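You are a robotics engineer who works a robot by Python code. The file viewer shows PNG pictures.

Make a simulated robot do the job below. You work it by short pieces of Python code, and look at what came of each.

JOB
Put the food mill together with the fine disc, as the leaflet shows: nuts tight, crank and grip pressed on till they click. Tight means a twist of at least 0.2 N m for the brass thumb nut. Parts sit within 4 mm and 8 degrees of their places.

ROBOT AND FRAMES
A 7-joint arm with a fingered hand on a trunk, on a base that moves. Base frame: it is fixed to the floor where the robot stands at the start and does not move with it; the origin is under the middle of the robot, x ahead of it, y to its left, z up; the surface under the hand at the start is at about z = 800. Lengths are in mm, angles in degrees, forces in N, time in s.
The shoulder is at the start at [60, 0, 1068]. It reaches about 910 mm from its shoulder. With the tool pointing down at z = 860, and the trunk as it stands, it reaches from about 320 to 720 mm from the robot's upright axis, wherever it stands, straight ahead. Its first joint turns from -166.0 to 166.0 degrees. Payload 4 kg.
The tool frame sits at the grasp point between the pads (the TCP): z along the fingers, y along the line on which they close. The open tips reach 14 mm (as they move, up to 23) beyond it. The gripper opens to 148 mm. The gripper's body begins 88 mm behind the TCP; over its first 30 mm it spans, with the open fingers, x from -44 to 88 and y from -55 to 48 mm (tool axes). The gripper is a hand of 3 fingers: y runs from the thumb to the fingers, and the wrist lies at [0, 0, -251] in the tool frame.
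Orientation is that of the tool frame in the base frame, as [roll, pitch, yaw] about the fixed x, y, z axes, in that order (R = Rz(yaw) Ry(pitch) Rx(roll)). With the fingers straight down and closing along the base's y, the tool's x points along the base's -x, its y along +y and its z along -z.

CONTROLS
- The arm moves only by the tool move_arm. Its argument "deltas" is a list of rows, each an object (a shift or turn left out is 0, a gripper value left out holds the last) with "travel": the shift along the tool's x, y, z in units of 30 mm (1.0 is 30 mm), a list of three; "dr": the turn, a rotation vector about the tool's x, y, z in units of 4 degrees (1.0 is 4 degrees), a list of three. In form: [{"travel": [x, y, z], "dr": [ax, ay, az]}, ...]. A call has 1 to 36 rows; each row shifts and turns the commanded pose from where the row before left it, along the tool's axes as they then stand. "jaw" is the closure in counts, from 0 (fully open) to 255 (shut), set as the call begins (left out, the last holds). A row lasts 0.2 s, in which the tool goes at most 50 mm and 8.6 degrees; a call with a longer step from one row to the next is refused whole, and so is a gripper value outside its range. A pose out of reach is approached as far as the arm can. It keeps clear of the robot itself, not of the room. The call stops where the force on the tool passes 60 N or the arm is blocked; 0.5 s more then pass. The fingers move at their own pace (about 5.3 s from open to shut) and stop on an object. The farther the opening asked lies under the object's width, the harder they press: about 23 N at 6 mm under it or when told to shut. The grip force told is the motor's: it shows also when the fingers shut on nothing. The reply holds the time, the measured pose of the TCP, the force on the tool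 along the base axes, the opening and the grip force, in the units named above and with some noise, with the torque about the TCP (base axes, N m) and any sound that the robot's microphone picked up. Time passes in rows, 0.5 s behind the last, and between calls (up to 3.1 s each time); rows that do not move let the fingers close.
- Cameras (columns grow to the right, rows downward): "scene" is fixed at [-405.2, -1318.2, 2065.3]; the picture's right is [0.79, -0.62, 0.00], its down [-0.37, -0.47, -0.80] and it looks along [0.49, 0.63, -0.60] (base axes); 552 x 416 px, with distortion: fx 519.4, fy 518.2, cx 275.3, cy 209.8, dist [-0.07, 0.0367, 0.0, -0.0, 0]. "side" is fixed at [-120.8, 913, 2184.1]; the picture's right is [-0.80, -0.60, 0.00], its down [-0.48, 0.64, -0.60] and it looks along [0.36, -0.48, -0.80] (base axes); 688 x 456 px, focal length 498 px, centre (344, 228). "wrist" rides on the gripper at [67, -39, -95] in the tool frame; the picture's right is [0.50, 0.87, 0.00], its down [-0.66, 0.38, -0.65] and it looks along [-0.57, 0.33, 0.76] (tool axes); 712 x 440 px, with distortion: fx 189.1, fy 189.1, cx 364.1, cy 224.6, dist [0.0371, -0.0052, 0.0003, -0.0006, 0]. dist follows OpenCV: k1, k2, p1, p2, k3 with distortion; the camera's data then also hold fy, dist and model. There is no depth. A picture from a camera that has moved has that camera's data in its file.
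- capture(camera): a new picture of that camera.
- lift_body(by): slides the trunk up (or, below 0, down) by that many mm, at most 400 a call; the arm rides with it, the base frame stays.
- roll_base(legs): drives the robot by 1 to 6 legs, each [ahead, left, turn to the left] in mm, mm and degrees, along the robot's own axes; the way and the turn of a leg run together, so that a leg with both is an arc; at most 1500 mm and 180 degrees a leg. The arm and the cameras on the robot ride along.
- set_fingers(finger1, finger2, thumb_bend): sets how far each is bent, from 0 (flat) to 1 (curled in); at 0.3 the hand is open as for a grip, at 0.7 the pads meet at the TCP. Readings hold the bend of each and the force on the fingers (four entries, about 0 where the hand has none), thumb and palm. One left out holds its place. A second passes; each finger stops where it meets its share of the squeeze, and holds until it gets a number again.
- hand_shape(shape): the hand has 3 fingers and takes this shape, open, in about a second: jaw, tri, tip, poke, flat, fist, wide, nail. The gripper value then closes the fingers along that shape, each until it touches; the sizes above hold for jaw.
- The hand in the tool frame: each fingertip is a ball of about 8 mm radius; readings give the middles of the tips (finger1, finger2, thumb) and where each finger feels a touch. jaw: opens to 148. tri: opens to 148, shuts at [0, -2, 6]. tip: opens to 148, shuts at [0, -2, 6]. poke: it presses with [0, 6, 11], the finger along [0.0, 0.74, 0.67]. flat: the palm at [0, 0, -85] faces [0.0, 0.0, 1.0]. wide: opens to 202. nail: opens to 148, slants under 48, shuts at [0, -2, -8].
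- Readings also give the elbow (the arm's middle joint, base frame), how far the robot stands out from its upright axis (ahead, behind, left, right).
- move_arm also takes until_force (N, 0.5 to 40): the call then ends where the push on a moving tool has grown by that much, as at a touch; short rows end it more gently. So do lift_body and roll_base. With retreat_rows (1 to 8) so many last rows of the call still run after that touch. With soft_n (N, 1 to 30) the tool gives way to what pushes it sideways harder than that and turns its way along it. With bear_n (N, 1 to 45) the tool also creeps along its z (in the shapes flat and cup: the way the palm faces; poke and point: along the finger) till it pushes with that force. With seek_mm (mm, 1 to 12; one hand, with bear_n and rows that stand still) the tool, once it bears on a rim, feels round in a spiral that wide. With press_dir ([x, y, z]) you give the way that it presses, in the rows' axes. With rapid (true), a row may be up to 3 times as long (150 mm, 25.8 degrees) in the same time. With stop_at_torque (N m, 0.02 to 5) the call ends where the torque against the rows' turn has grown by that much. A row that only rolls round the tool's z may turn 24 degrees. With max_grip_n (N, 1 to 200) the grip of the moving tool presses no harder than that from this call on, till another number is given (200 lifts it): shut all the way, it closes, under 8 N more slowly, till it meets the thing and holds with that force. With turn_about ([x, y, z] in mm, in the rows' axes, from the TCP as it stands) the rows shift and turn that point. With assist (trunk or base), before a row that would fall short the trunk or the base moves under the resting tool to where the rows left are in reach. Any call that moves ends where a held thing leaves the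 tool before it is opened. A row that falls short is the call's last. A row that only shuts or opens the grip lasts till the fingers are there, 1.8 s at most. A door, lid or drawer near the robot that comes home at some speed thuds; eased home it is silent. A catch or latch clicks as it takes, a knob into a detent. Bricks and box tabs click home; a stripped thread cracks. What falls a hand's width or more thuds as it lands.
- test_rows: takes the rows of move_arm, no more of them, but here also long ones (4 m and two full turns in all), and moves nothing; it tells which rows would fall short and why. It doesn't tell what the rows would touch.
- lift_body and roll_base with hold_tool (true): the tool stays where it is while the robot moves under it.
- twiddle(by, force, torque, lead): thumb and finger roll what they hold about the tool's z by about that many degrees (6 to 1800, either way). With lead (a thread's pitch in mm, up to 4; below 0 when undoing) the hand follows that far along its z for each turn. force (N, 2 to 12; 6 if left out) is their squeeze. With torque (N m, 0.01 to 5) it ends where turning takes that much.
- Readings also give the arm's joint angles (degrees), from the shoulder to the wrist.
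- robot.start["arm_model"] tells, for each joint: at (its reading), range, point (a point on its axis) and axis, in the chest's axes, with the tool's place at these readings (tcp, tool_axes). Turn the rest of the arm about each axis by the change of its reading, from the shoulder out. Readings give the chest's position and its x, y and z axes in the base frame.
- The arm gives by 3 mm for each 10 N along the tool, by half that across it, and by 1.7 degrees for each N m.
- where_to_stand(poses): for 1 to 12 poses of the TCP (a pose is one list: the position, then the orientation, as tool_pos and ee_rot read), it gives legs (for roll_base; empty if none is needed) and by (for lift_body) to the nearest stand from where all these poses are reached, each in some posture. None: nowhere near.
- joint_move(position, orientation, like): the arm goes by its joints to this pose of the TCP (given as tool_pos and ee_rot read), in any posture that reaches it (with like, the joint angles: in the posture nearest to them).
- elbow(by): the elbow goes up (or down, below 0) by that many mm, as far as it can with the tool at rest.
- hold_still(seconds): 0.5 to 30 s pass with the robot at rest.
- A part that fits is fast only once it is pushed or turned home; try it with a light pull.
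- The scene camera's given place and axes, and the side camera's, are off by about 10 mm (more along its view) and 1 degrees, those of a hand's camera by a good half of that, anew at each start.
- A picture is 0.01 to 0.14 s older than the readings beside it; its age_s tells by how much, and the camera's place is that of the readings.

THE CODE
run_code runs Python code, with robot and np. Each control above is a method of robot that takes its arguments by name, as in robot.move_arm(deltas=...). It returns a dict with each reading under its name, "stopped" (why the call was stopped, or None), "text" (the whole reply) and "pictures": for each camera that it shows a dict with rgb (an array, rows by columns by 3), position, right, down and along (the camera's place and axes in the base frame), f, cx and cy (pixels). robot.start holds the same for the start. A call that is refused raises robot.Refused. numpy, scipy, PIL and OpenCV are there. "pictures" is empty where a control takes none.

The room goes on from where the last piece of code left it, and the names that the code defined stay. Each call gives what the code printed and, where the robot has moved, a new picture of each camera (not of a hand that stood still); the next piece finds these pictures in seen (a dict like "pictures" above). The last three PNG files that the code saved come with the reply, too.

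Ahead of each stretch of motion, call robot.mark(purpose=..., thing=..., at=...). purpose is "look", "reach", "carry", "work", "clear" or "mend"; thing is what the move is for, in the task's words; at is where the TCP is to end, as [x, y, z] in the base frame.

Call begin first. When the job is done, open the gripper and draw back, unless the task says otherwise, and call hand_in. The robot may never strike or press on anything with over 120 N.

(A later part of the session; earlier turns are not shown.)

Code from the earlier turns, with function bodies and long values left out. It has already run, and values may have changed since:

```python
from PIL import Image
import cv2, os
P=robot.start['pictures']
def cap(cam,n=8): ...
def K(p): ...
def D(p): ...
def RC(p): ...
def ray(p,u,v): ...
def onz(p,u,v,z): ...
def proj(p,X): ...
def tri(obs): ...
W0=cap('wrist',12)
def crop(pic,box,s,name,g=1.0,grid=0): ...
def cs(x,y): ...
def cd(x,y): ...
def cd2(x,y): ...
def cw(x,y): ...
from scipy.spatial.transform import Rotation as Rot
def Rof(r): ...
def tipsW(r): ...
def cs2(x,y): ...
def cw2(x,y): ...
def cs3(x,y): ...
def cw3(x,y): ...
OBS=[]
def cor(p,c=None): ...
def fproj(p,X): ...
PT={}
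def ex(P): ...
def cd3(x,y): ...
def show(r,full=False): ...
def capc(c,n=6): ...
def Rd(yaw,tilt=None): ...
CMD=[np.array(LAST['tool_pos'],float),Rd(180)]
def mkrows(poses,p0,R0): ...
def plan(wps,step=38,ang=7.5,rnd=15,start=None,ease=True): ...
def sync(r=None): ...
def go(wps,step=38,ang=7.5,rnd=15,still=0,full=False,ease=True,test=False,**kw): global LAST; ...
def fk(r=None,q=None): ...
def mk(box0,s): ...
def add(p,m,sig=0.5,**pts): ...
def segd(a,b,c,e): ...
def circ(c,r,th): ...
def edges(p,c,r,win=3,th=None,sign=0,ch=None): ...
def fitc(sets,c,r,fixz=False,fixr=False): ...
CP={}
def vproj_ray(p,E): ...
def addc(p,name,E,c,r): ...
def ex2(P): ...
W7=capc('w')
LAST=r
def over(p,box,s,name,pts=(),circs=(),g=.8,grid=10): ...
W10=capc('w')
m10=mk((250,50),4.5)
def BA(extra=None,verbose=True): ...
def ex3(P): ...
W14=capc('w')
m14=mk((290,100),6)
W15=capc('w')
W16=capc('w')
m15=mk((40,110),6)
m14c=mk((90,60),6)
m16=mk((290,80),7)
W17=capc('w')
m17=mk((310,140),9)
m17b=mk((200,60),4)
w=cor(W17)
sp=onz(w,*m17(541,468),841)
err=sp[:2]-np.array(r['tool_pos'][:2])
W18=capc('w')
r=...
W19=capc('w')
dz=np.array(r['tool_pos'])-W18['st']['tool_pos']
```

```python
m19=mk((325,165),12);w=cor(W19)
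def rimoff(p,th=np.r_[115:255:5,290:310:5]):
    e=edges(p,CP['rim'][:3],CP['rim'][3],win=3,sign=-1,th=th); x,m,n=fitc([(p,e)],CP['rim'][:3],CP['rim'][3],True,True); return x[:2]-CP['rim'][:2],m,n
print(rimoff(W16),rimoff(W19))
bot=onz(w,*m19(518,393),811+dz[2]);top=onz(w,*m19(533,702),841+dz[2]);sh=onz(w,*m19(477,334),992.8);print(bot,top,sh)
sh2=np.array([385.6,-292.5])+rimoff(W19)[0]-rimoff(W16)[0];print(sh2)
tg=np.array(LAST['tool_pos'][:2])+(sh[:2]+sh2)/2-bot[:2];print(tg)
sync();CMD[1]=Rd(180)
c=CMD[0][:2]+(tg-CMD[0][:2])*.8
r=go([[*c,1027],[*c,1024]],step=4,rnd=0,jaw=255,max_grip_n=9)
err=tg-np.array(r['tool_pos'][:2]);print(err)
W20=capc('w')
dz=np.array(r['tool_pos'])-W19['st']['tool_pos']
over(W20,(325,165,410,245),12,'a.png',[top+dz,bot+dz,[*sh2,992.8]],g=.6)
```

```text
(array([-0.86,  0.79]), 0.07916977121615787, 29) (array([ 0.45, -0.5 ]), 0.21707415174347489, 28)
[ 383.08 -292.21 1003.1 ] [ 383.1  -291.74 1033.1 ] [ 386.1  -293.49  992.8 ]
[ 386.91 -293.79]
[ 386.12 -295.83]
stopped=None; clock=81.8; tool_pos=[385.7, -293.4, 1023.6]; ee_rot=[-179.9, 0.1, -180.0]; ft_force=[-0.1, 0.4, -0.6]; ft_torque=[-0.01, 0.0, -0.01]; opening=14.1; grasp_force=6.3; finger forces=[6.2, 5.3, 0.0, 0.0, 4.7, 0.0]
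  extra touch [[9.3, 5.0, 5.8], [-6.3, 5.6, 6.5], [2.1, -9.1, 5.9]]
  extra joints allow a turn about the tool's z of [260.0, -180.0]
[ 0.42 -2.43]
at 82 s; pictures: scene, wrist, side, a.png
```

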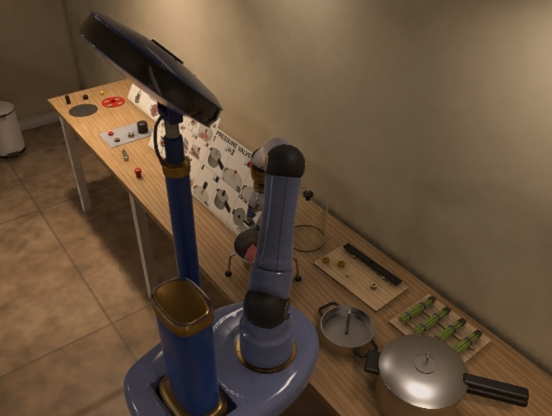

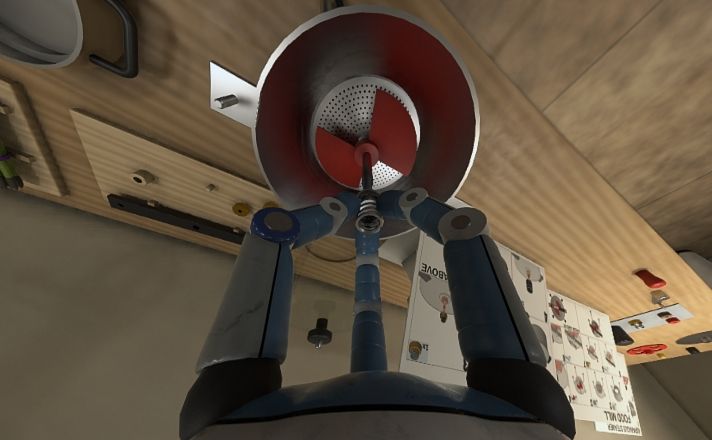

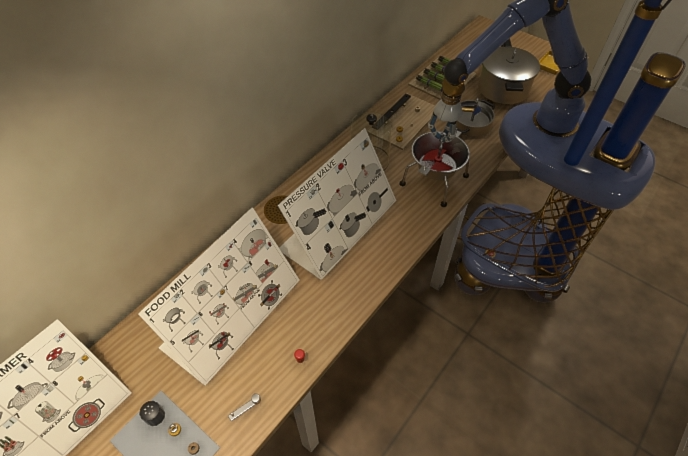

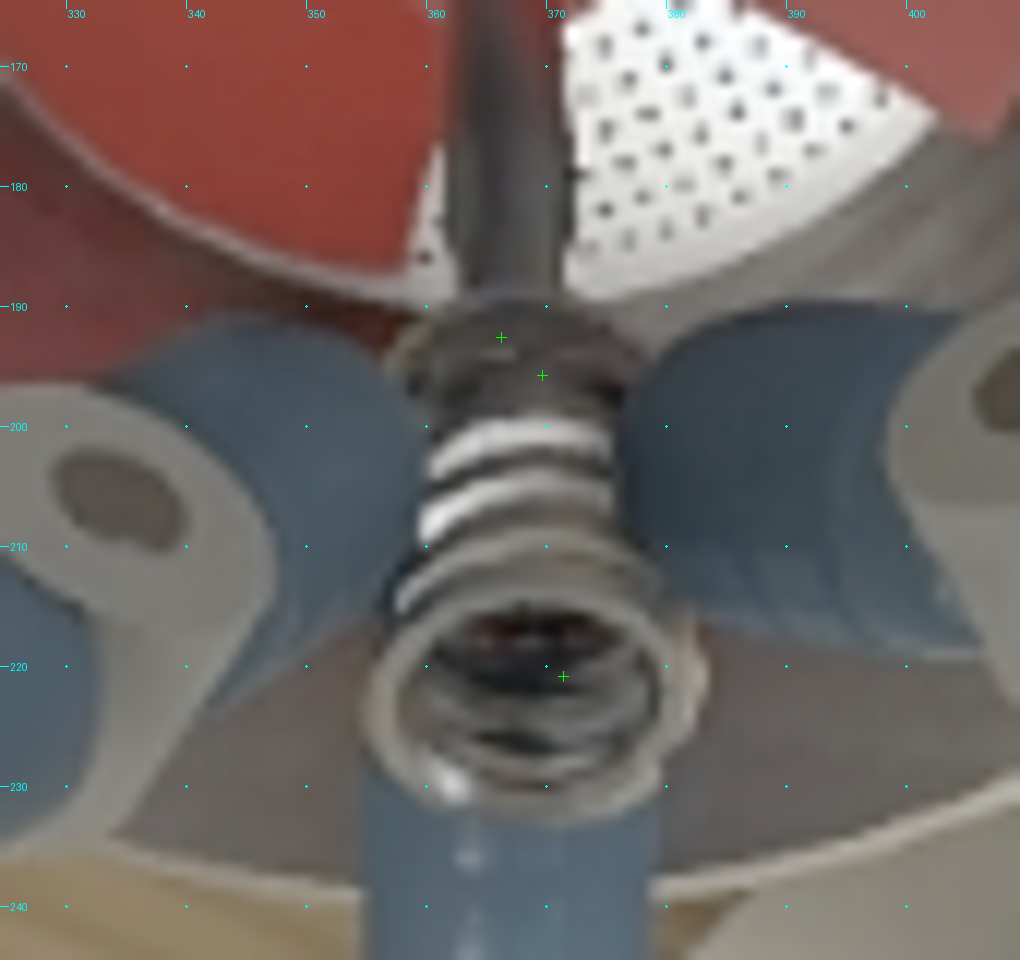

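```python
RCT=RC(P['wrist'])@Rof(robot.start)  # camera axes in tool frame (rows)
a_=np.radians(30);RCT0=np.array([[.5,.866,0],[-.66,.38,-.65],[-.57,.33,.76]])
print(RCT.round(4).tolist(), Rof(robot.start).T@(P['wrist']['position']-robot.start['tool_pos']))
def tcp_of(p):
    R=RC(p).T@RCT; u,_,vt=np.linalg.svd(R);R=u@vt
    return p['position']-R@[67.4,-39,-95],R
for n in 'W0 W1 W2 W3 W4 W5 W6 W7 W8 W9 W10 W11 W12 W14 W15 W16 W17 W18 W19 W20'.split():
    p=globals()[n];st_=p.get('st',robot.start);t_,R_=tcp_of(p)
    print(n,t_-st_['tool_pos'],np.degrees(Rot.from_matrix(R_@Rof(st_).T).as_rotvec()), p['age_s'])
print(LAST['pictures'].keys())
print(rimoff(W20))
```

```text
[[0.4991, 0.8666, -0.0011], [-0.6561, 0.3772, -0.6536], [-0.5661, 0.3268, 0.7569]] [ 67.77 -40.07 -95.17]
W0 [-0.37 -1.07  0.17] [0. 0. 0.] 0.117
W1 [ 0.27 -1.61 -0.82] [0.02 0.09 0.02] 0.127
W2 [ 0.59 -0.89  0.17] [0.03 0.1  0.11] 0.102
W3 [ 1.16 -1.18  0.07] [ 0.05  0.09 -0.08] 0.1
W4 [-0.58 -0.95 -1.55] [-0.02  0.09 -0.05] 0.114
W5 [-0.57 -0.92 -0.93] [-0.16  0.08  0.1 ] 0.108
W6 [ 0.79 -0.97 -1.6 ] [ 0.   -0.03  0.1 ] 0.127
W7 [ 0.67 -0.72 -0.39] [-0.05 -0.12  0.05] 0.122
W8 [ 0.69 -0.98 -0.02] [-0.21 -0.02  0.07] 0.118
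W9 [ 1.33 -0.89 -1.95] [-0.   -0.01  0.08] 0.122
W10 [ 0.39  0.15 -0.17] [-0.06 -0.08  0.06] 0.128
W11 [ 1.29  0.13 -0.95] [-0.01 -0.17  0.09] 0.109
W12 [ 0.28 -0.72 -0.99] [-0.03 -0.07 -0.  ] 0.124
W14 [-0.59 -1.79 -0.59] [-0.06 -0.08  0.14] 0.099
W15 [ 0.74 -0.54  0.48] [-0.07 -0.05  0.12] 0.098
W16 [-0.1  -1.18  0.48] [-0.09 -0.    0.05] 0.107
W17 [-0.31 -1.12 -0.75] [-0.06 -0.03  0.04] 0.12
W18 [ 0.36 -1.31  0.01] [-0.   -0.14  0.05] 0.099
W19 [ 1.24  0.72 -1.44] [-0.13 -0.07 -0.  ] 0.127
W20 [ 1.87 -0.89  1.01] [-0.01 -0.06  0.  ] 0.126
dict_keys([])
(array([1.3 , 0.83]), 0.06720830040275416, 17)
at 82 s; pictures: none, as the robot has not moved
```

```python
WS=[globals()[n] for n in 'W0 W1 W2 W3 W4 W5 W6 W7 W8 W9 W10 W11 W12 W14 W15 W16 W17 W18 W19 W20'.split()]
W0['st']=robot.start
RCT=Rot.from_matrix(np.array([RC(p)@Rof(p['st']) for p in WS])).mean().as_matrix()
CPOS=np.mean([Rof(p['st']).T@(p['position']-p['st']['tool_pos']) for p in WS],0);print(CPOS)
def repose(p):
    if 'Rt' in p: return p
    R=Rot.from_matrix(np.array([RC(p).T@RCT,Rof(p['st'])])).mean([.35,.65]).as_matrix()
    p['Rt']=R;p['t']=np.array(p['st']['tool_pos'],float);p['position']=p['t']+R@CPOS;p['right'],p['down'],p['along']=RCT@R.T;return p
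for p in WS: repose(p)
def capc(c,n=6):
    p=cap({'s':'scene','d':'side','w':'wrist'}[c],n); p['cam']=c; p['st']=LAST
    return repose(p) if c=='w' else p
m18=mk((110,130),2.8)
add(W18,m18,brR=(164,171),brM=(632,329),brL=(917,431),nut1=(1247,211),boardNL=(1419,118))
for p in (W19,W20):
    e=edges(p,CP['rim'][:3],CP['rim'][3],win=3,sign=-1,th=np.r_[115:255:6,290:310:6]);addc(p,'rim',e,[0,0,0],0)
PSIG=[.3,.3,.3,.06,.06,.06]
BA(ex3,['studLtop','studRtop','nut1','nut2','brM','brL','brR','shafttop','hub','hub2','sock','spring','boardNL'])
print([rimoff(p)[0] for p in (W14,W15,W16,W19,W20)])
zt=PT['shafttop'][2]+69
sh=onz(cor(W16),*m16(539,756),zt);print('shaft',sh,onz(cor(W16),*m16(535,504),916))
dz=W20['t']-W18['t'];w=cor(W20)
bot=onz(w,*m19(518,393),811+dz[2]);top=onz(w,*m19(533,702),841+dz[2]);print(bot,top,W20['t'])
print((proj(w,sh)-[325,165]+.5)*12)
```

```text
[ 66.95 -39.82 -94.51]
s [  4.78  -1.71 -15.76   0.12  -0.98   0.39]
d [-1.82  0.59 10.18 -0.09  0.18  0.03]
w [-1.96  0.97 -3.62  0.2  -0.4  -0.02]
boardNL [ 565.2 -355.8  810.3] s0.2 d0.1 w1.0 w0.6 w0.1 w0.2
brL [ 711.1 -385.   829.3] s0.2 w1.2 w0.4 w0.3 w0.2 w0.1
brM [ 713.4 -497.5  829.4] s0.4 d0.5 w0.3 w0.5 w0.3 w0.3 w0.2 w0.3 w0.6
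brR [ 716.4 -609.7  829.4] s0.4 d0.2 w0.1 w0.6 w0.4 w0.3 w0.3 w0.1 w0.3 w0.1
hub [ 639.1 -578.6  845.9] s0.3 d1.0 w0.4 w0.3
hub2 [ 384.8 -294.6  900.9] w0.3 s0.2 w1.3 w0.2 w0.3
nut1 [ 600.3 -382.   825.4] s0.3 d0.2 w0.8 w0.8 w0.2 w0.1 w0.1 w0.3 w0.1
nut2 [ 630.2 -430.4  825.4] s0.4 d0.2 w0.1 w0.2 w0.2 w0.2 w0.2 w0.2 w0.2 w0.3
shafttop [ 639.1 -578.7  923.5] s0.7 d0.2 w0.8 w0.6 w0.6 w0.1 w0.9
sock [ 640.1 -578.1  828.8] w0.1 w0.1 w0.0
spring [ 668.7 -494.8  841.5] s0.6 d1.0 w0.8 w0.5 w0.3 w0.3
studLtop [ 380.9 -183.7  970.4] d0.2 w0.4
studRtop [ 388.6 -408.   970.5] d0.0 w0.7 w0.7 w0.4 w0.1 w0.1 w0.8
{'disc0': array([729.3 , -51.71, 802.93,  64.31]), 'rim': array([ 384.84, -295.64,  949.59,  100.2 ]), 'hole': array([ 384.82, -295.75,  880.14,   58.  ])}
[[-0.57 -1.06 -0.12 -0.04  0.06  0.01]
 [-0.41 -0.51 -0.14 -0.05  0.04  0.01]
 [ 0.07  0.19  0.05  0.02 -0.01  0.01]
 [-0.63 -0.08 -0.26 -0.03  0.07  0.02]
 [ 0.69  0.76  0.6   0.11 -0.09 -0.03]
 [-0.36  0.07 -0.65 -0.01  0.05  0.02]]
[array([0.01, 1.18]), array([ 0.04, -0.24]), array([-0.2 ,  1.08]), array([-0.67, -1.81]), array([0.25, 0.65])]
shaft [ 386.13 -292.25  992.55] [ 384.33 -292.89  916.  ]
[ 386.18 -292.23  996.5 ] [ 386.6  -291.62 1026.5 ] [ 385.7 -293.4 1023.6]
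[516.96 359.52]
at 82 s; pictures: none, as the robot has not moved
```

```python
c=CMD[0].copy()
r=go([c+[0,0,-14]],step=3.5,ease=False,until_force=2)
if not r['stopped']:
    r=go([[c[0]-1.5,c[1]-.7,942]],step=5,ease=False,until_force=2)
W21=capc('w')
over(W21,(310,150,430,290),8,'a.png',[[*sh[:2],992.6],[384.3,-292.9,916],[384.8,-292.7,946]],g=.6)
```

```text
stopped=None; clock=83.1; tool_pos=[386.3, -294.8, 1010.0]; ee_rot=[-179.9, 0.2, -180.0]; ft_force=[-0.3, 0.8, -0.6]; ft_torque=[-0.02, 0.02, 0.02]; opening=13.8; grasp_force=6.4; finger forces=[6.3, 5.3, 0.0, 0.0, 4.7, 0.1]
  extra touch [[8.3, 4.7, 6.1], [-6.9, 5.4, 6.2], [1.4, -7.7, 6.5]]
  extra joints allow a turn about the tool's z of [260.0, -180.0]
stopped=stopped in row 14: the force on the tool changed by as much as was asked; the commanded pose now lies on the row's line, as far along as the tool got; clock=86.8; tool_pos=[385.6, -296.0, 943.7]; ee_rot=[-179.9, 0.2, -180.0]; ft_force=[-0.4, 0.0, 1.0]; ft_torque=[0.0, -0.01, -0.01]; opening=15.1; grasp_force=7.6; finger forces=[7.3, 5.6, 0.0, 0.0, 5.6, 0.0]
  extra touch [[8.7, 5.1, 5.8], [-7.4, 5.8, 6.1], [1.8, -7.7, 4.8]]
  extra joints allow a turn about the tool's z of [260.0, -180.0]
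  extra stopped in row 14 the force on the tool changed by as much as was asked; the commanded pose now lies on the row's line, as far along as the tool got
at 87 s; pictures: scene, wrist, side, a.png
```

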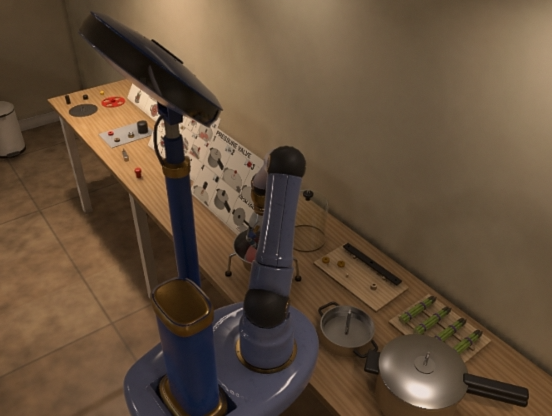

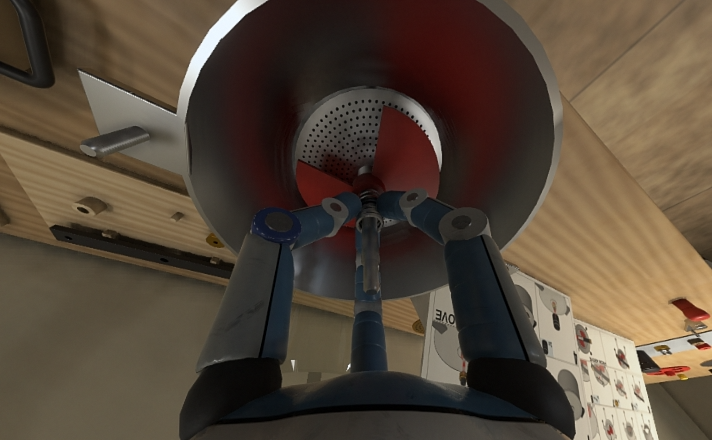

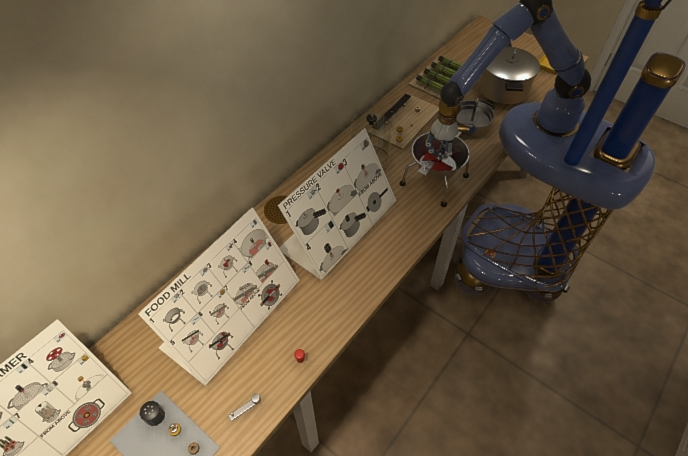

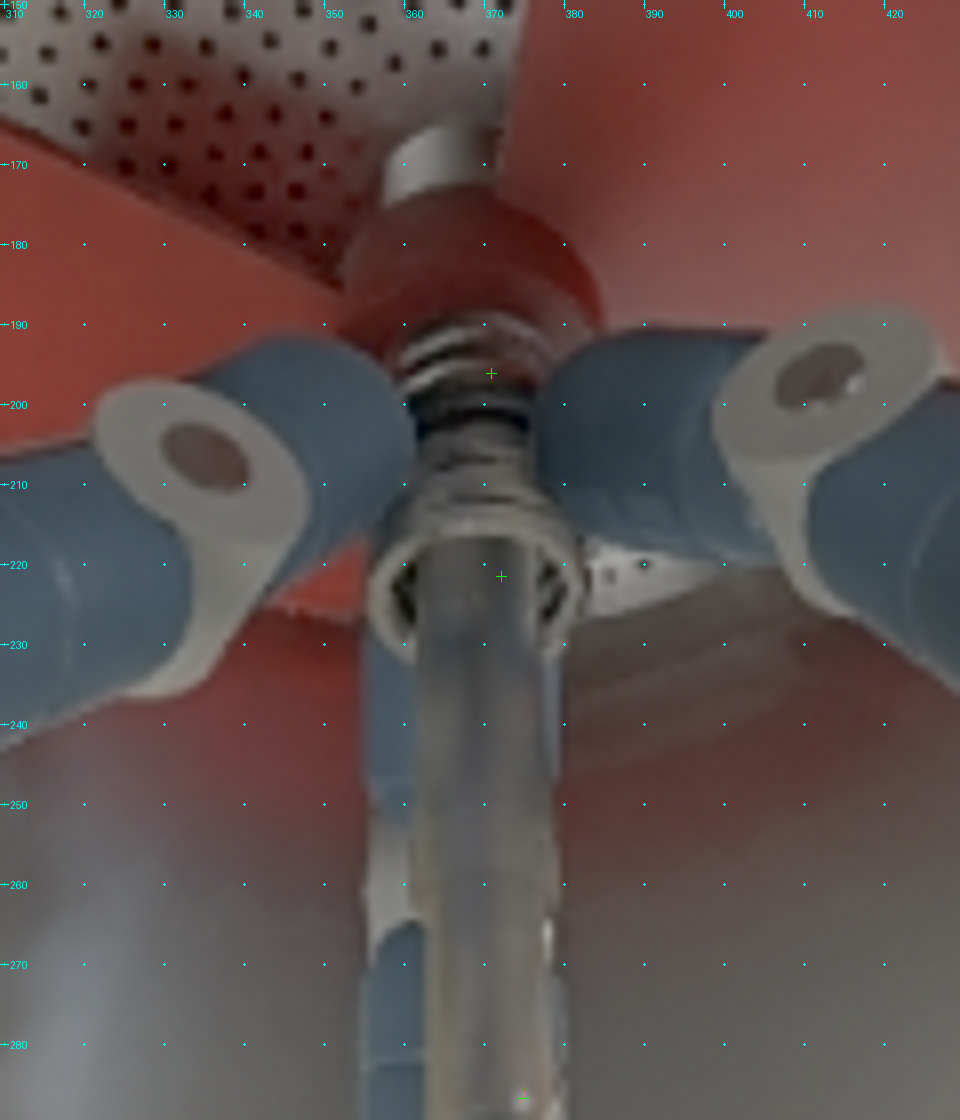

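```python
w=cor(W18)
cs_=[onz(w,*m18(*p),829.4) for p in [(58,84),(83,187),(924,459)]];print(cs_)
for z in (820,821,822,823,824): print(z,onz(w,*m18(92,69),z))
print([np.linalg.norm(onz(w,*m18(*a),829.4)-onz(w,*m18(*b),829.4)) for a,b in [((612,328),(651,331)),((143,164),(185,178)),((907,432),(928,430))]])
robot.mark(purpose='clear',thing='spring',at=[386,-294,1040])
r=go([],still=2,jaw=172)
r=go([([386,-294.5,965],Rd(180)),([386,-294,1040],Rd(150))],step=26)
W22=capc('w')
over(W22,(290,80,440,230),7,'a.png',[[*sh[:2],992.6],[384.3,-292.9,916],[384.8,-292.7,946]],g=.6)
YB=91.6
def off(R,v): return R@np.array(v,float)
bM=PT['brM'].copy();g=bM-off(Rd(YB),[0,-7,0]);print(g)
go([([500,-385,1040],Rd(120)),([g[0]-10,g[1]+6,960],Rd(YB)),[g[0],g[1],868],[g[0],g[1],831]],step=36,rnd=25,test=True)
```

```text
[array([ 702.67, -625.66,  829.4 ]), array([ 730.07, -625.25,  829.4 ]), array([ 723.65, -369.45,  829.4 ])]
820 [ 704.17 -627.06  820.  ]
821 [ 703.26 -626.28  821.  ]
822 [ 702.36 -625.5   822.  ]
823 [ 701.45 -624.72  823.  ]
824 [ 700.54 -623.95  824.  ]
[np.float64(11.502114260055002), np.float64(7.427867447330277), np.float64(7.344569747875224)]
stopped=None; clock=88.3; tool_pos=[385.5, -296.0, 943.3]; ee_rot=[-179.9, 0.2, -180.0]; ft_force=[0.5, -1.0, -1.0]; ft_torque=[0.04, 0.01, 0.0]; opening=49.3; grasp_force=0.1; finger forces=[0.0, 0.1, 0.0, 0.1, 0.0, 0.0]
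  extra mean force [0.08, 0.03, 0.45]
  extra joints allow a turn about the tool's z of [260.0, -180.0]
stopped=None; clock=90.2; tool_pos=[386.0, -293.8, 1038.7]; ee_rot=[-179.9, 0.1, 150.1]; ft_force=[-0.1, -0.5, 0.5]; ft_torque=[0.0, -0.03, 0.0]; opening=49.5; grasp_force=0.1; finger forces=[0.1, 0.1, 0.1, 0.1, 0.1, 0.0]
  extra joints allow a turn about the tool's z of [230.0, -210.0]
[ 720.42 -497.3   829.45]
17 every row is in reach
fingertips at the last pose, as now bent (base frame): [[735.0, -468.0, 825.0], [737.0, -524.0, 826.0], [688.0, -498.0, 825.0]]
at 90 s; pictures: scene, wrist, side, a.png
```

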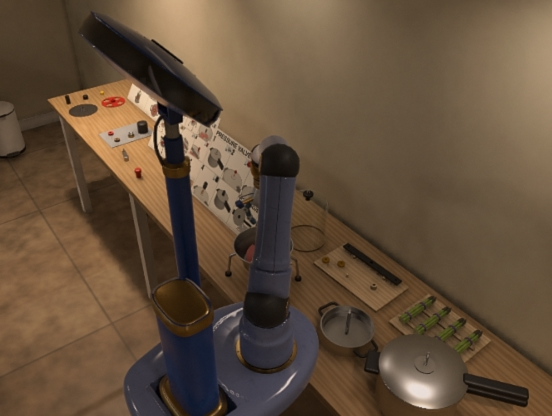

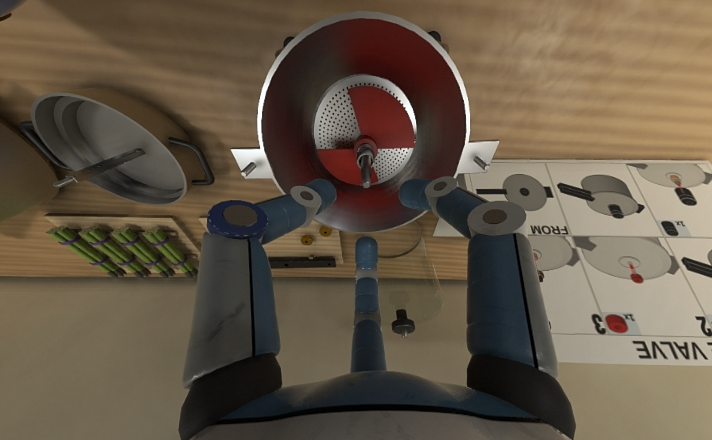

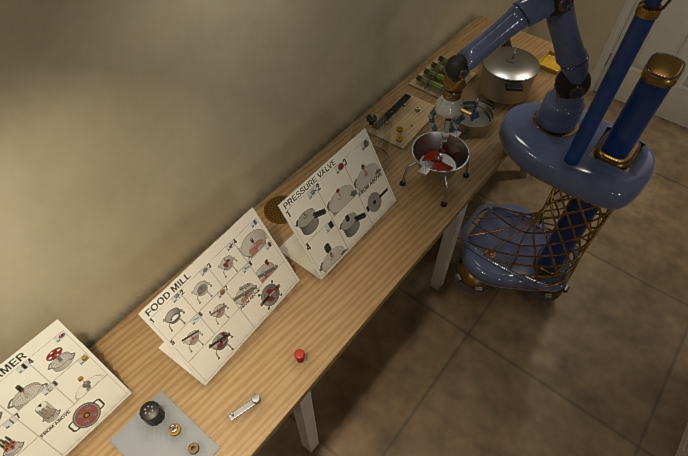

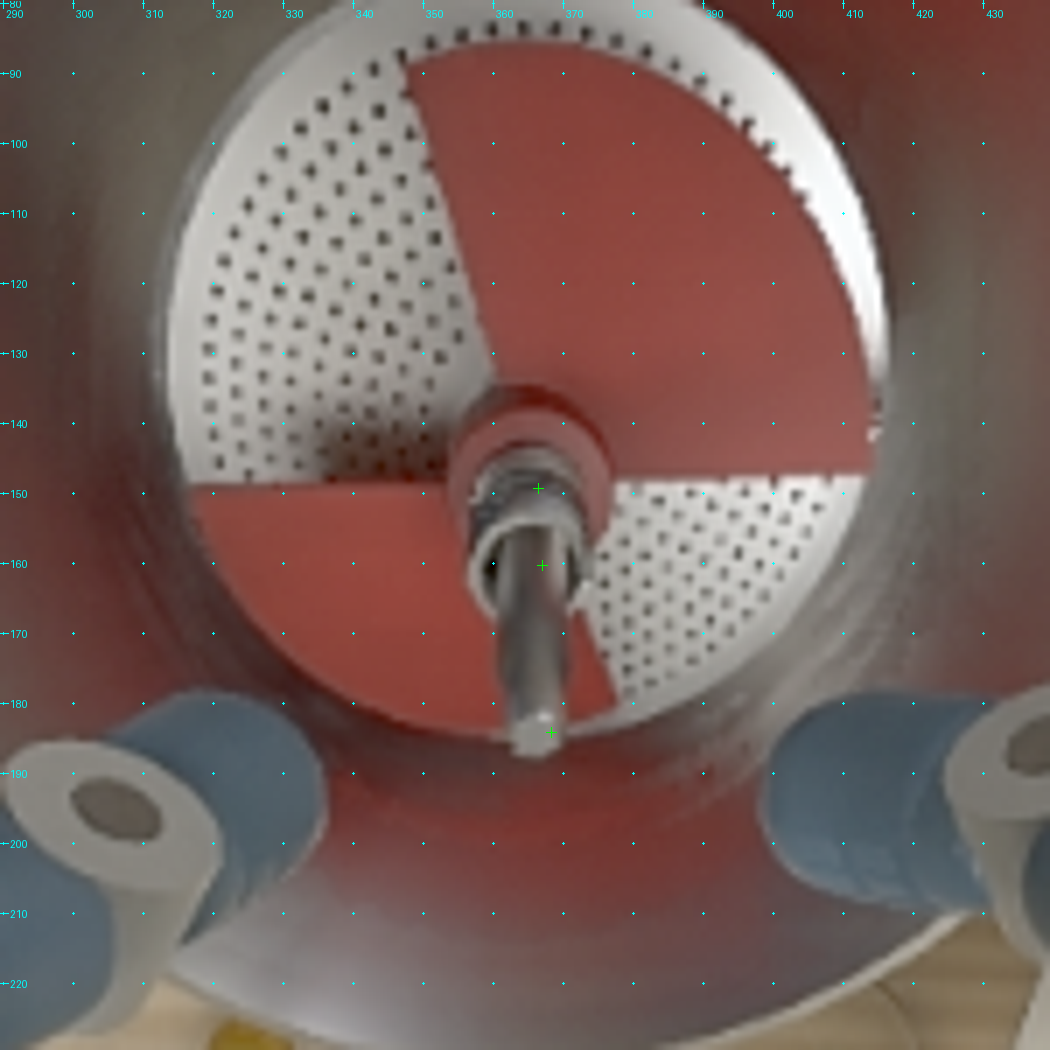

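```python
over(W22,(225,130,275,185),14,'b.png',[PT['studRtop'],PT['studR'],PT['earRa'],PT['earRb']],g=.9)
over(W22,(460,125,510,180),14,'c.png',[PT['studLtop'],PT['studL'],PT['earLa']],g=.9)
Image.fromarray(np.hstack([np.array(Image.open('b.png')),np.array(Image.open('c.png'))])).save('b.png');os.remove('c.png')
g=bM-off(Rd(YB),[0,-8,0])
robot.mark(purpose='reach',thing='bridge',at=[g[0],g[1],831.5])
r=go([([500,-385,1035],Rd(125)),([g[0]-10,g[1]+6,960],Rd(YB)),[g[0],g[1],862]],step=36,rnd=25,jaw=156,full=True)
W23=capc('w')
over(W23,(230,20,480,300),4,'a.png',[PT[k] for k in('brM','brL','brR')],g=.5,grid=20)
```

```text
stopped=None; clock=93.9; tool_pos=[722.2, -496.8, 864.2]; ee_rot=[-179.8, 0.4, 91.6]; ft_force=[-0.3, 0.6, 0.2]; ft_torque=[0.0, -0.04, -0.03]; opening=58.7; grasp_force=0.0; finger forces=[0.0, 0.0, 0.0, 0.1, 0.0, 0.1]; fingertips=[[32.0, 20.1, 6.4], [-32.0, 17.8, 5.5], [-0.1, -36.3, 5.8]]; joint angles=[-14.1, 66.5, 0.4, 53.2, -0.7, 60.5, 13.4]; elbow=[432.6, -572.0, 1242.8]; robot x, y, heading=[62.2, -650.9, 0.6]; chest position=[61.2, -653.1, 1143.9]; trunk travel left (down, up)=[-578.0, 12.0]; bend=[0.55, 0.55, 0.54]
  extra joints allow a turn about the tool's z of [180.0, -200.0]
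at 94 s; pictures: scene, wrist, side, b.png, a.png
```

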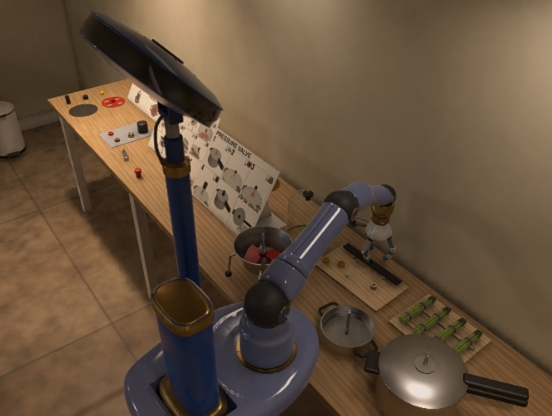

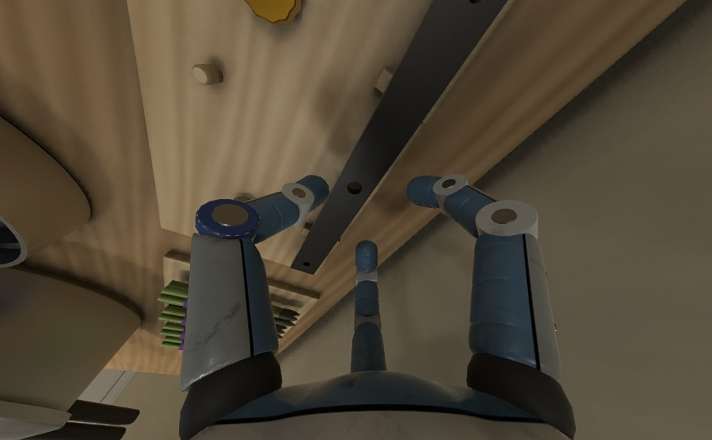

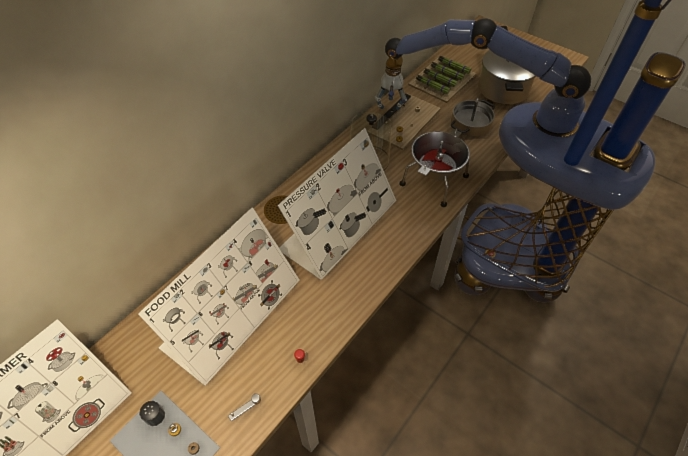

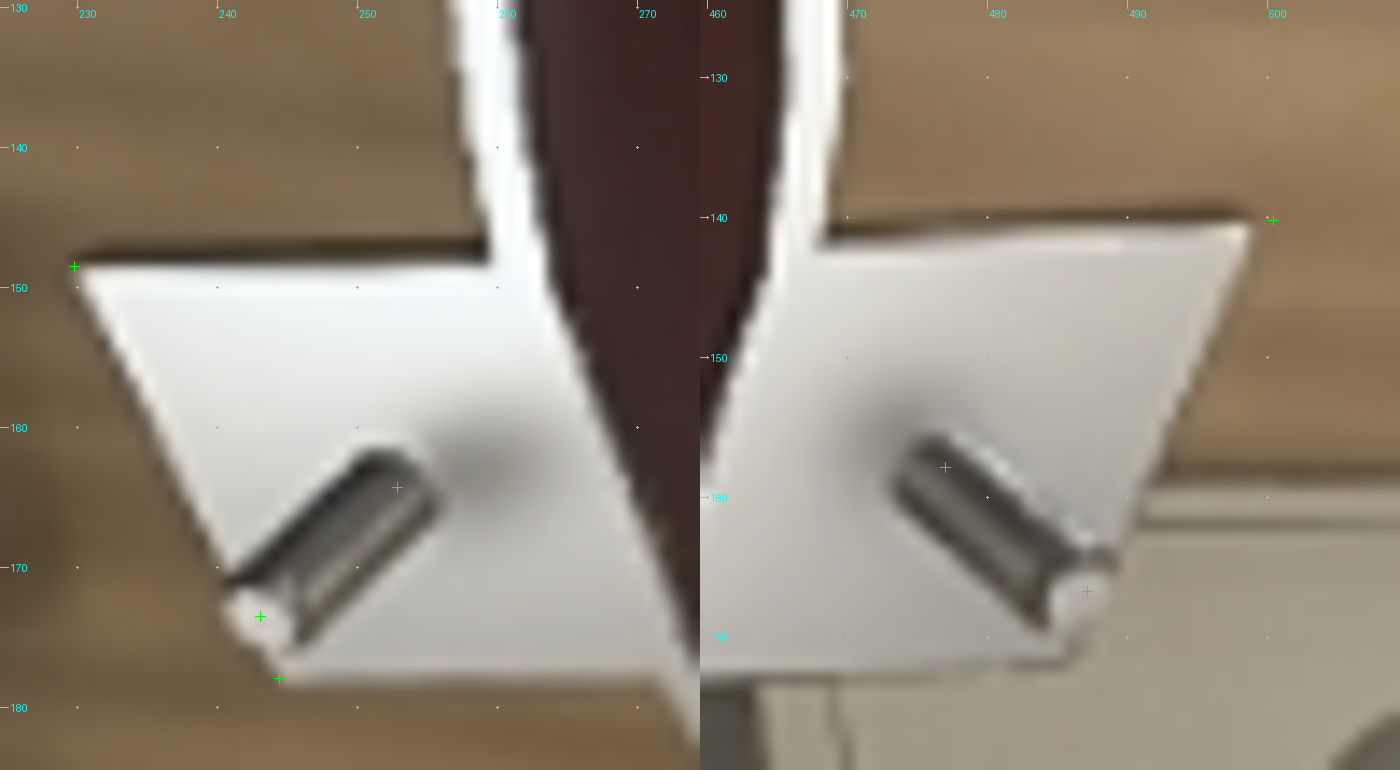

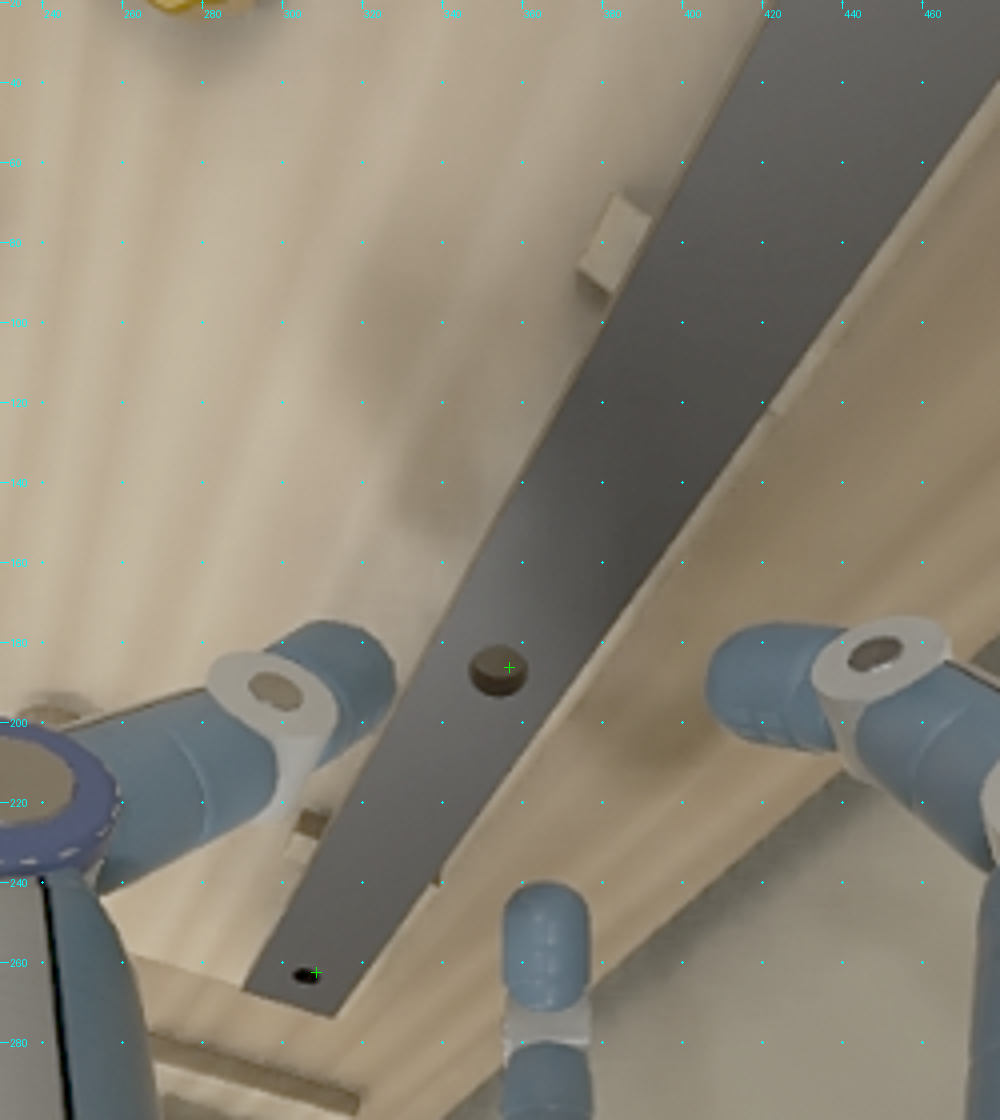

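```python
m22a=mk((225,130),14);m22b=lambda x,y:mk((460,125),14)(x-700,y);m23=mk((230,20),4)
add(W22,m22a,.35,studRtop=(258,617),earRa=(76,268),earRb=(281,684))
add(W22,m22b,.35,studLtop=(1080,600),earLa=(1253,223))
e=edges(W22,CP['rim'][:3],CP['rim'][3],win=3,sign=-1,th=np.r_[115:255:6,-20:20:6]);addc(W22,'rim',e,[0,0,0],0)
add(W23,m23,.35,brM=(498,670),brR=(306,975))
add(W23,lambda x,y:(x,y),.7,peg=(199.5,74.5)); add(W17,m17b,peg=(916,240)); add(W18,m18,peg=(917,29)); add(W10,m10,peg=(849,509))
OBS[:]=[o for o in OBS if not(o[1]=='hub2' and o[0] is W7)]
PSIG=[.5,.5,.4,.08,.08,.08]
def ex4(P): return ex3(P)+[*((P['brM']-(P['brL']+P['brR'])/2)/.15),(np.linalg.norm(P['brL']-P['brR'])-np.linalg.norm(P['studL']-P['studR']))/.15]
BA(ex4,['studLtop','studRtop','nut1','nut2','brM','brL','brR','shafttop','hub2','peg','boardNL'])
w=cor(W23);zb=PT['brM'][2]
def ang(a,b): return np.degrees(np.arctan2(a[1]-b[1],a[0]-b[0]))
L=[onz(w,*m23(*p),zb) for p in [(767,0),(243,988),(1000,78),(334,1017),(498,670),(306,975)]];print(L)
print(ang(L[0],L[1]),ang(L[2],L[3]),ang(L[4],L[5]),ang(PT['brL'],PT['brR']),ang(PT['studL'],PT['studR']))
print('shaft',onz(cor(W22),*m16(534,737),PT['shafttop'][2]+69),rimoff(W22,np.r_[115:255:6,-20:20:6]))
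```

```text
s [  4.21  -1.46 -14.96   0.1   -0.97   0.38]
d [-3.25  0.96 10.78 -0.12  0.1   0.02]
w [-1.33  0.79 -4.85  0.2  -0.36 -0.03]
boardNL [ 564.1 -356.   811.4] s0.2 d0.1 w1.0 w0.6 w0.1 w0.2
brL [ 709.5 -385.5  830.6] s0.2 w1.1 w0.4 w0.3 w0.3 w0.1
brM [ 712.1 -497.6  830.6] s0.4 d0.6 w0.3 w0.4 w0.3 w0.3 w0.2 w0.1 w0.7 w0.0
brR [ 714.7 -609.7  830.7] s0.4 d0.2 w0.1 w0.6 w0.3 w0.2 w0.2 w0.1 w0.3 w0.1 w0.2
hub2 [ 383.9 -294.4  900.7] w0.2 s0.0 w0.1 w0.3
nut1 [ 599.1 -382.2  826.4] s0.3 d0.2 w0.7 w0.7 w0.2 w0.1 w0.1 w0.4 w0.1
nut2 [ 629.  -430.6  826.4] s0.4 d0.2 w0.1 w0.2 w0.2 w0.2 w0.2 w0.2 w0.2 w0.1
peg [ 606.9 -484.2  826.7] w0.2 w0.2 w0.3 w0.4
shafttop [ 637.6 -578.6  924.6] s0.7 d0.2 w0.7 w0.5 w0.6 w0.2 w0.7
studLtop [ 380.  -183.7  971.6] d0.1 w0.6 w0.1
studRtop [ 387.4 -407.9  971.5] d0.0 w0.7 w0.6 w0.5 w0.1 w0.1 w0.7 w0.2
{'disc0': array([728.54, -51.6 , 803.02,  64.52]), 'rim': array([ 383.87, -295.7 ,  950.47,  100.18]), 'hole': array([ 383.85, -295.79,  880.93,   57.99])}
[[ 0.22  0.15 -0.22  0.02  0.    0.01]
 [-0.07 -0.05 -0.6  -0.03  0.01  0.01]
 [ 0.42 -0.07  0.28 -0.01 -0.05 -0.  ]
 [-0.77 -0.04 -0.27 -0.02  0.06  0.02]
 [ 0.74  1.    0.67  0.09 -0.07 -0.03]
 [-0.48  0.19 -0.68 -0.01  0.04  0.01]]
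[array([ 694.82, -404.81,  830.62]), array([ 701.16, -625.71,  830.62]), array([ 723.62, -394.83,  830.62]), array([ 728.54, -625.7 ,  830.62]), array([ 711.67, -497.88,  830.62]), array([ 714.22, -610.73,  830.62])]
91.64381708657606 91.22187072013058 91.2936671680113 91.32557052215222 91.88699547243803
shaft [ 385.75 -293.79  993.64] (array([0.63, 0.11]), 0.07017776646303275, 30)
at 94 s; pictures: none, as the robot has not moved
```

```python
YB=91.35
g=np.array([711.8,-497.8,832.0])-off(Rd(YB),[0,-8,0])
sync()
r=go([([g[0],g[1],850],Rd(YB)),g],step=10,rnd=3,until_force=2.5)
print(g)
if not r['stopped'] and max(r['finger forces'])<.5:
    r=go([],still=5,jaw=255,max_grip_n=6,full=True)
W24=capc('w')
over(W24,(230,20,480,320),4,'a.png',[PT[k] for k in('brM','brL','brR')],g=.5,grid=20)
```

```text
stopped=None; clock=95.7; tool_pos=[720.2, -496.9, 830.4]; ee_rot=[179.8, -0.2, 91.5]; ft_force=[0.8, 0.1, 0.0]; ft_torque=[-0.02, 0.02, -0.03]; opening=58.7; grasp_force=0.2; finger forces=[0.1, 0.0, 0.1, 0.1, 0.1, 0.0]
  extra joints allow a turn about the tool's z of [180.0, -210.0]
[ 719.8  -497.61  832.  ]
stopped=None; clock=99.6; tool_pos=[720.2, -496.9, 830.1]; ee_rot=[179.8, -0.2, 91.5]; ft_force=[-0.1, 0.5, 0.1]; ft_torque=[-0.04, 0.02, 0.02]; opening=31.3; grasp_force=5.7; finger forces=[6.0, 0.0, 0.0, 0.0, 6.1, 0.0]; fingertips=[[4.1, 9.0, 5.7], [-15.1, 7.3, 3.6], [0.1, -31.9, 5.7]]; joint angles=[-13.9, 68.9, 0.5, 54.7, -0.5, 56.1, 13.1]; elbow=[438.4, -571.1, 1231.0]; robot x, y, heading=[62.2, -650.9, 0.6]; chest position=[61.3, -653.1, 1143.9]; trunk travel left (down, up)=[-578.0, 12.0]; bend=[0.7, 0.66, 0.58]
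  extra mean force [0.1, 0.2, 0.33]
  extra touch [[4.8, 3.0, 6.1], None, [-0.7, -26.0, 6.0]]
  extra joints allow a turn about the tool's z of [180.0, -210.0]
at 100 s; pictures: scene, wrist, side, a.png
```

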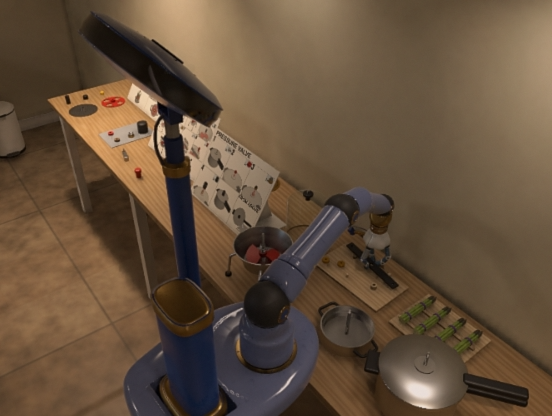

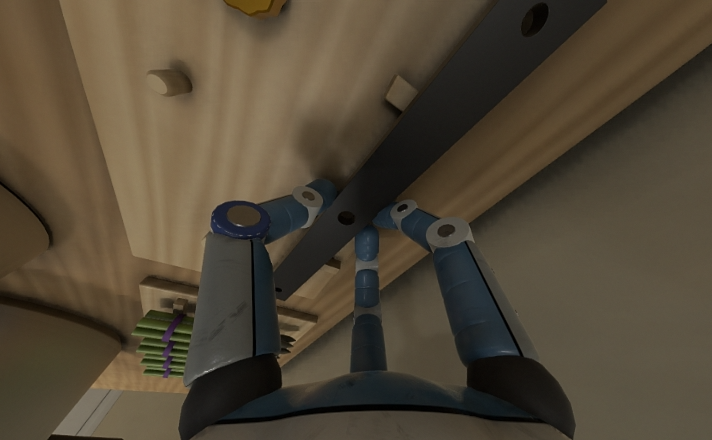

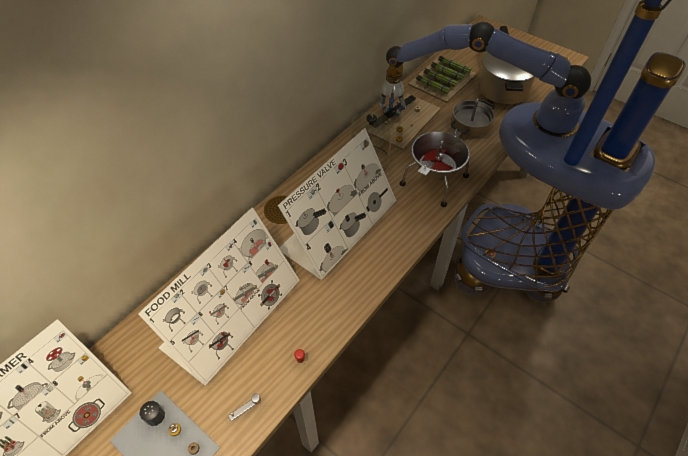

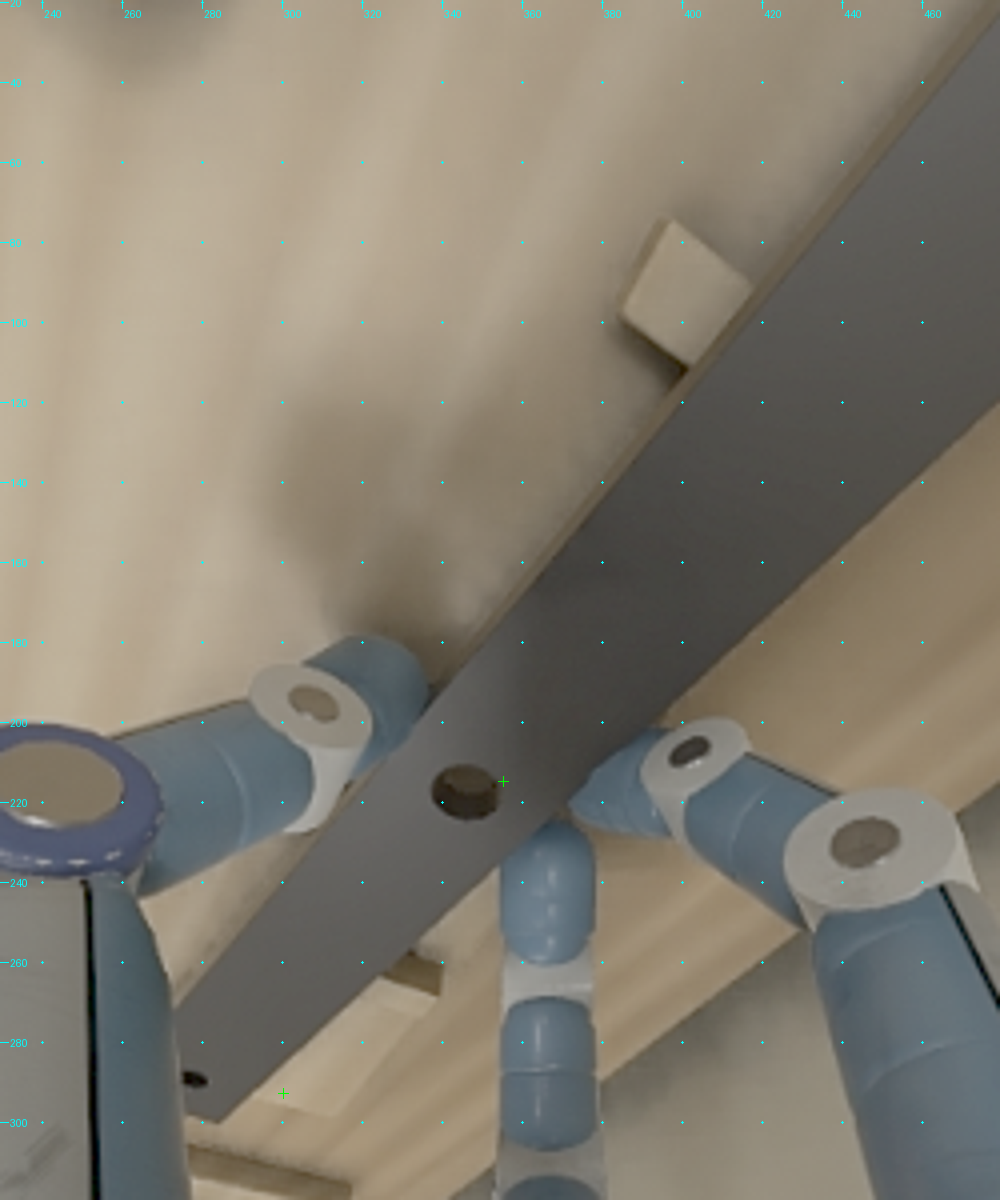

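```python
w=cor(W24);L=[onz(w,*uv,830.6) for uv in [m23(466,792),m23(194,1079),(535,19.5)]];print(L,ang(L[2],L[1]))
robot.mark(purpose='mend',thing='bridge',at=[717,-497.3,832.5])
def fing(**k):
    global LAST
    r=robot.set_fingers(**k);LAST=r;show(r);print(r['fingertips'],r['bend']);return r
r=fing(finger1=.565,finger2=.565,thumb_bend=.555)
sync()
r=go([([717,-497.3,831.8],Rd(90))],max_grip_n=10)
W25=capc('w')
over(W25,(230,0,600,320),3.5,'a.png',L,g=.5,grid=20)
```

```text
[array([ 707.9 , -502.83,  830.6 ]), array([ 694.24, -613.87,  830.6 ]), array([ 722.66, -390.65,  830.6 ])] 82.74477975640568
stopped=None; clock=100.9; tool_pos=[720.2, -496.9, 830.1]; ee_rot=[179.8, -0.2, 91.5]; ft_force=[0.0, 0.2, -0.9]; ft_torque=[-0.02, -0.03, 0.02]; opening=31.5; grasp_force=0.2; finger forces=[0.2, 0.1, 0.0, 0.1, 0.4, 0.0]
  extra mean force [0.08, -0.17, -0.1]
  extra touch [[12.6, 2.2, 5.2], None, None]
[[12.7, 8.5, 4.6], [-25.1, 13.5, 4.6], [0.2, -36.5, 6.0]] [0.67, 0.59, 0.55]
stopped=None; clock=101.7; tool_pos=[716.5, -498.9, 832.2]; ee_rot=[179.9, 0.0, 90.0]; ft_force=[0.4, -0.6, 0.4]; ft_torque=[0.02, -0.01, 0.01]; opening=36.4; grasp_force=0.2; finger forces=[0.0, 0.0, 0.1, 0.0, 0.0, 0.0]
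  extra joints allow a turn about the tool's z of [180.0, -210.0]
at 102 s; pictures: scene, wrist, side, a.png
```

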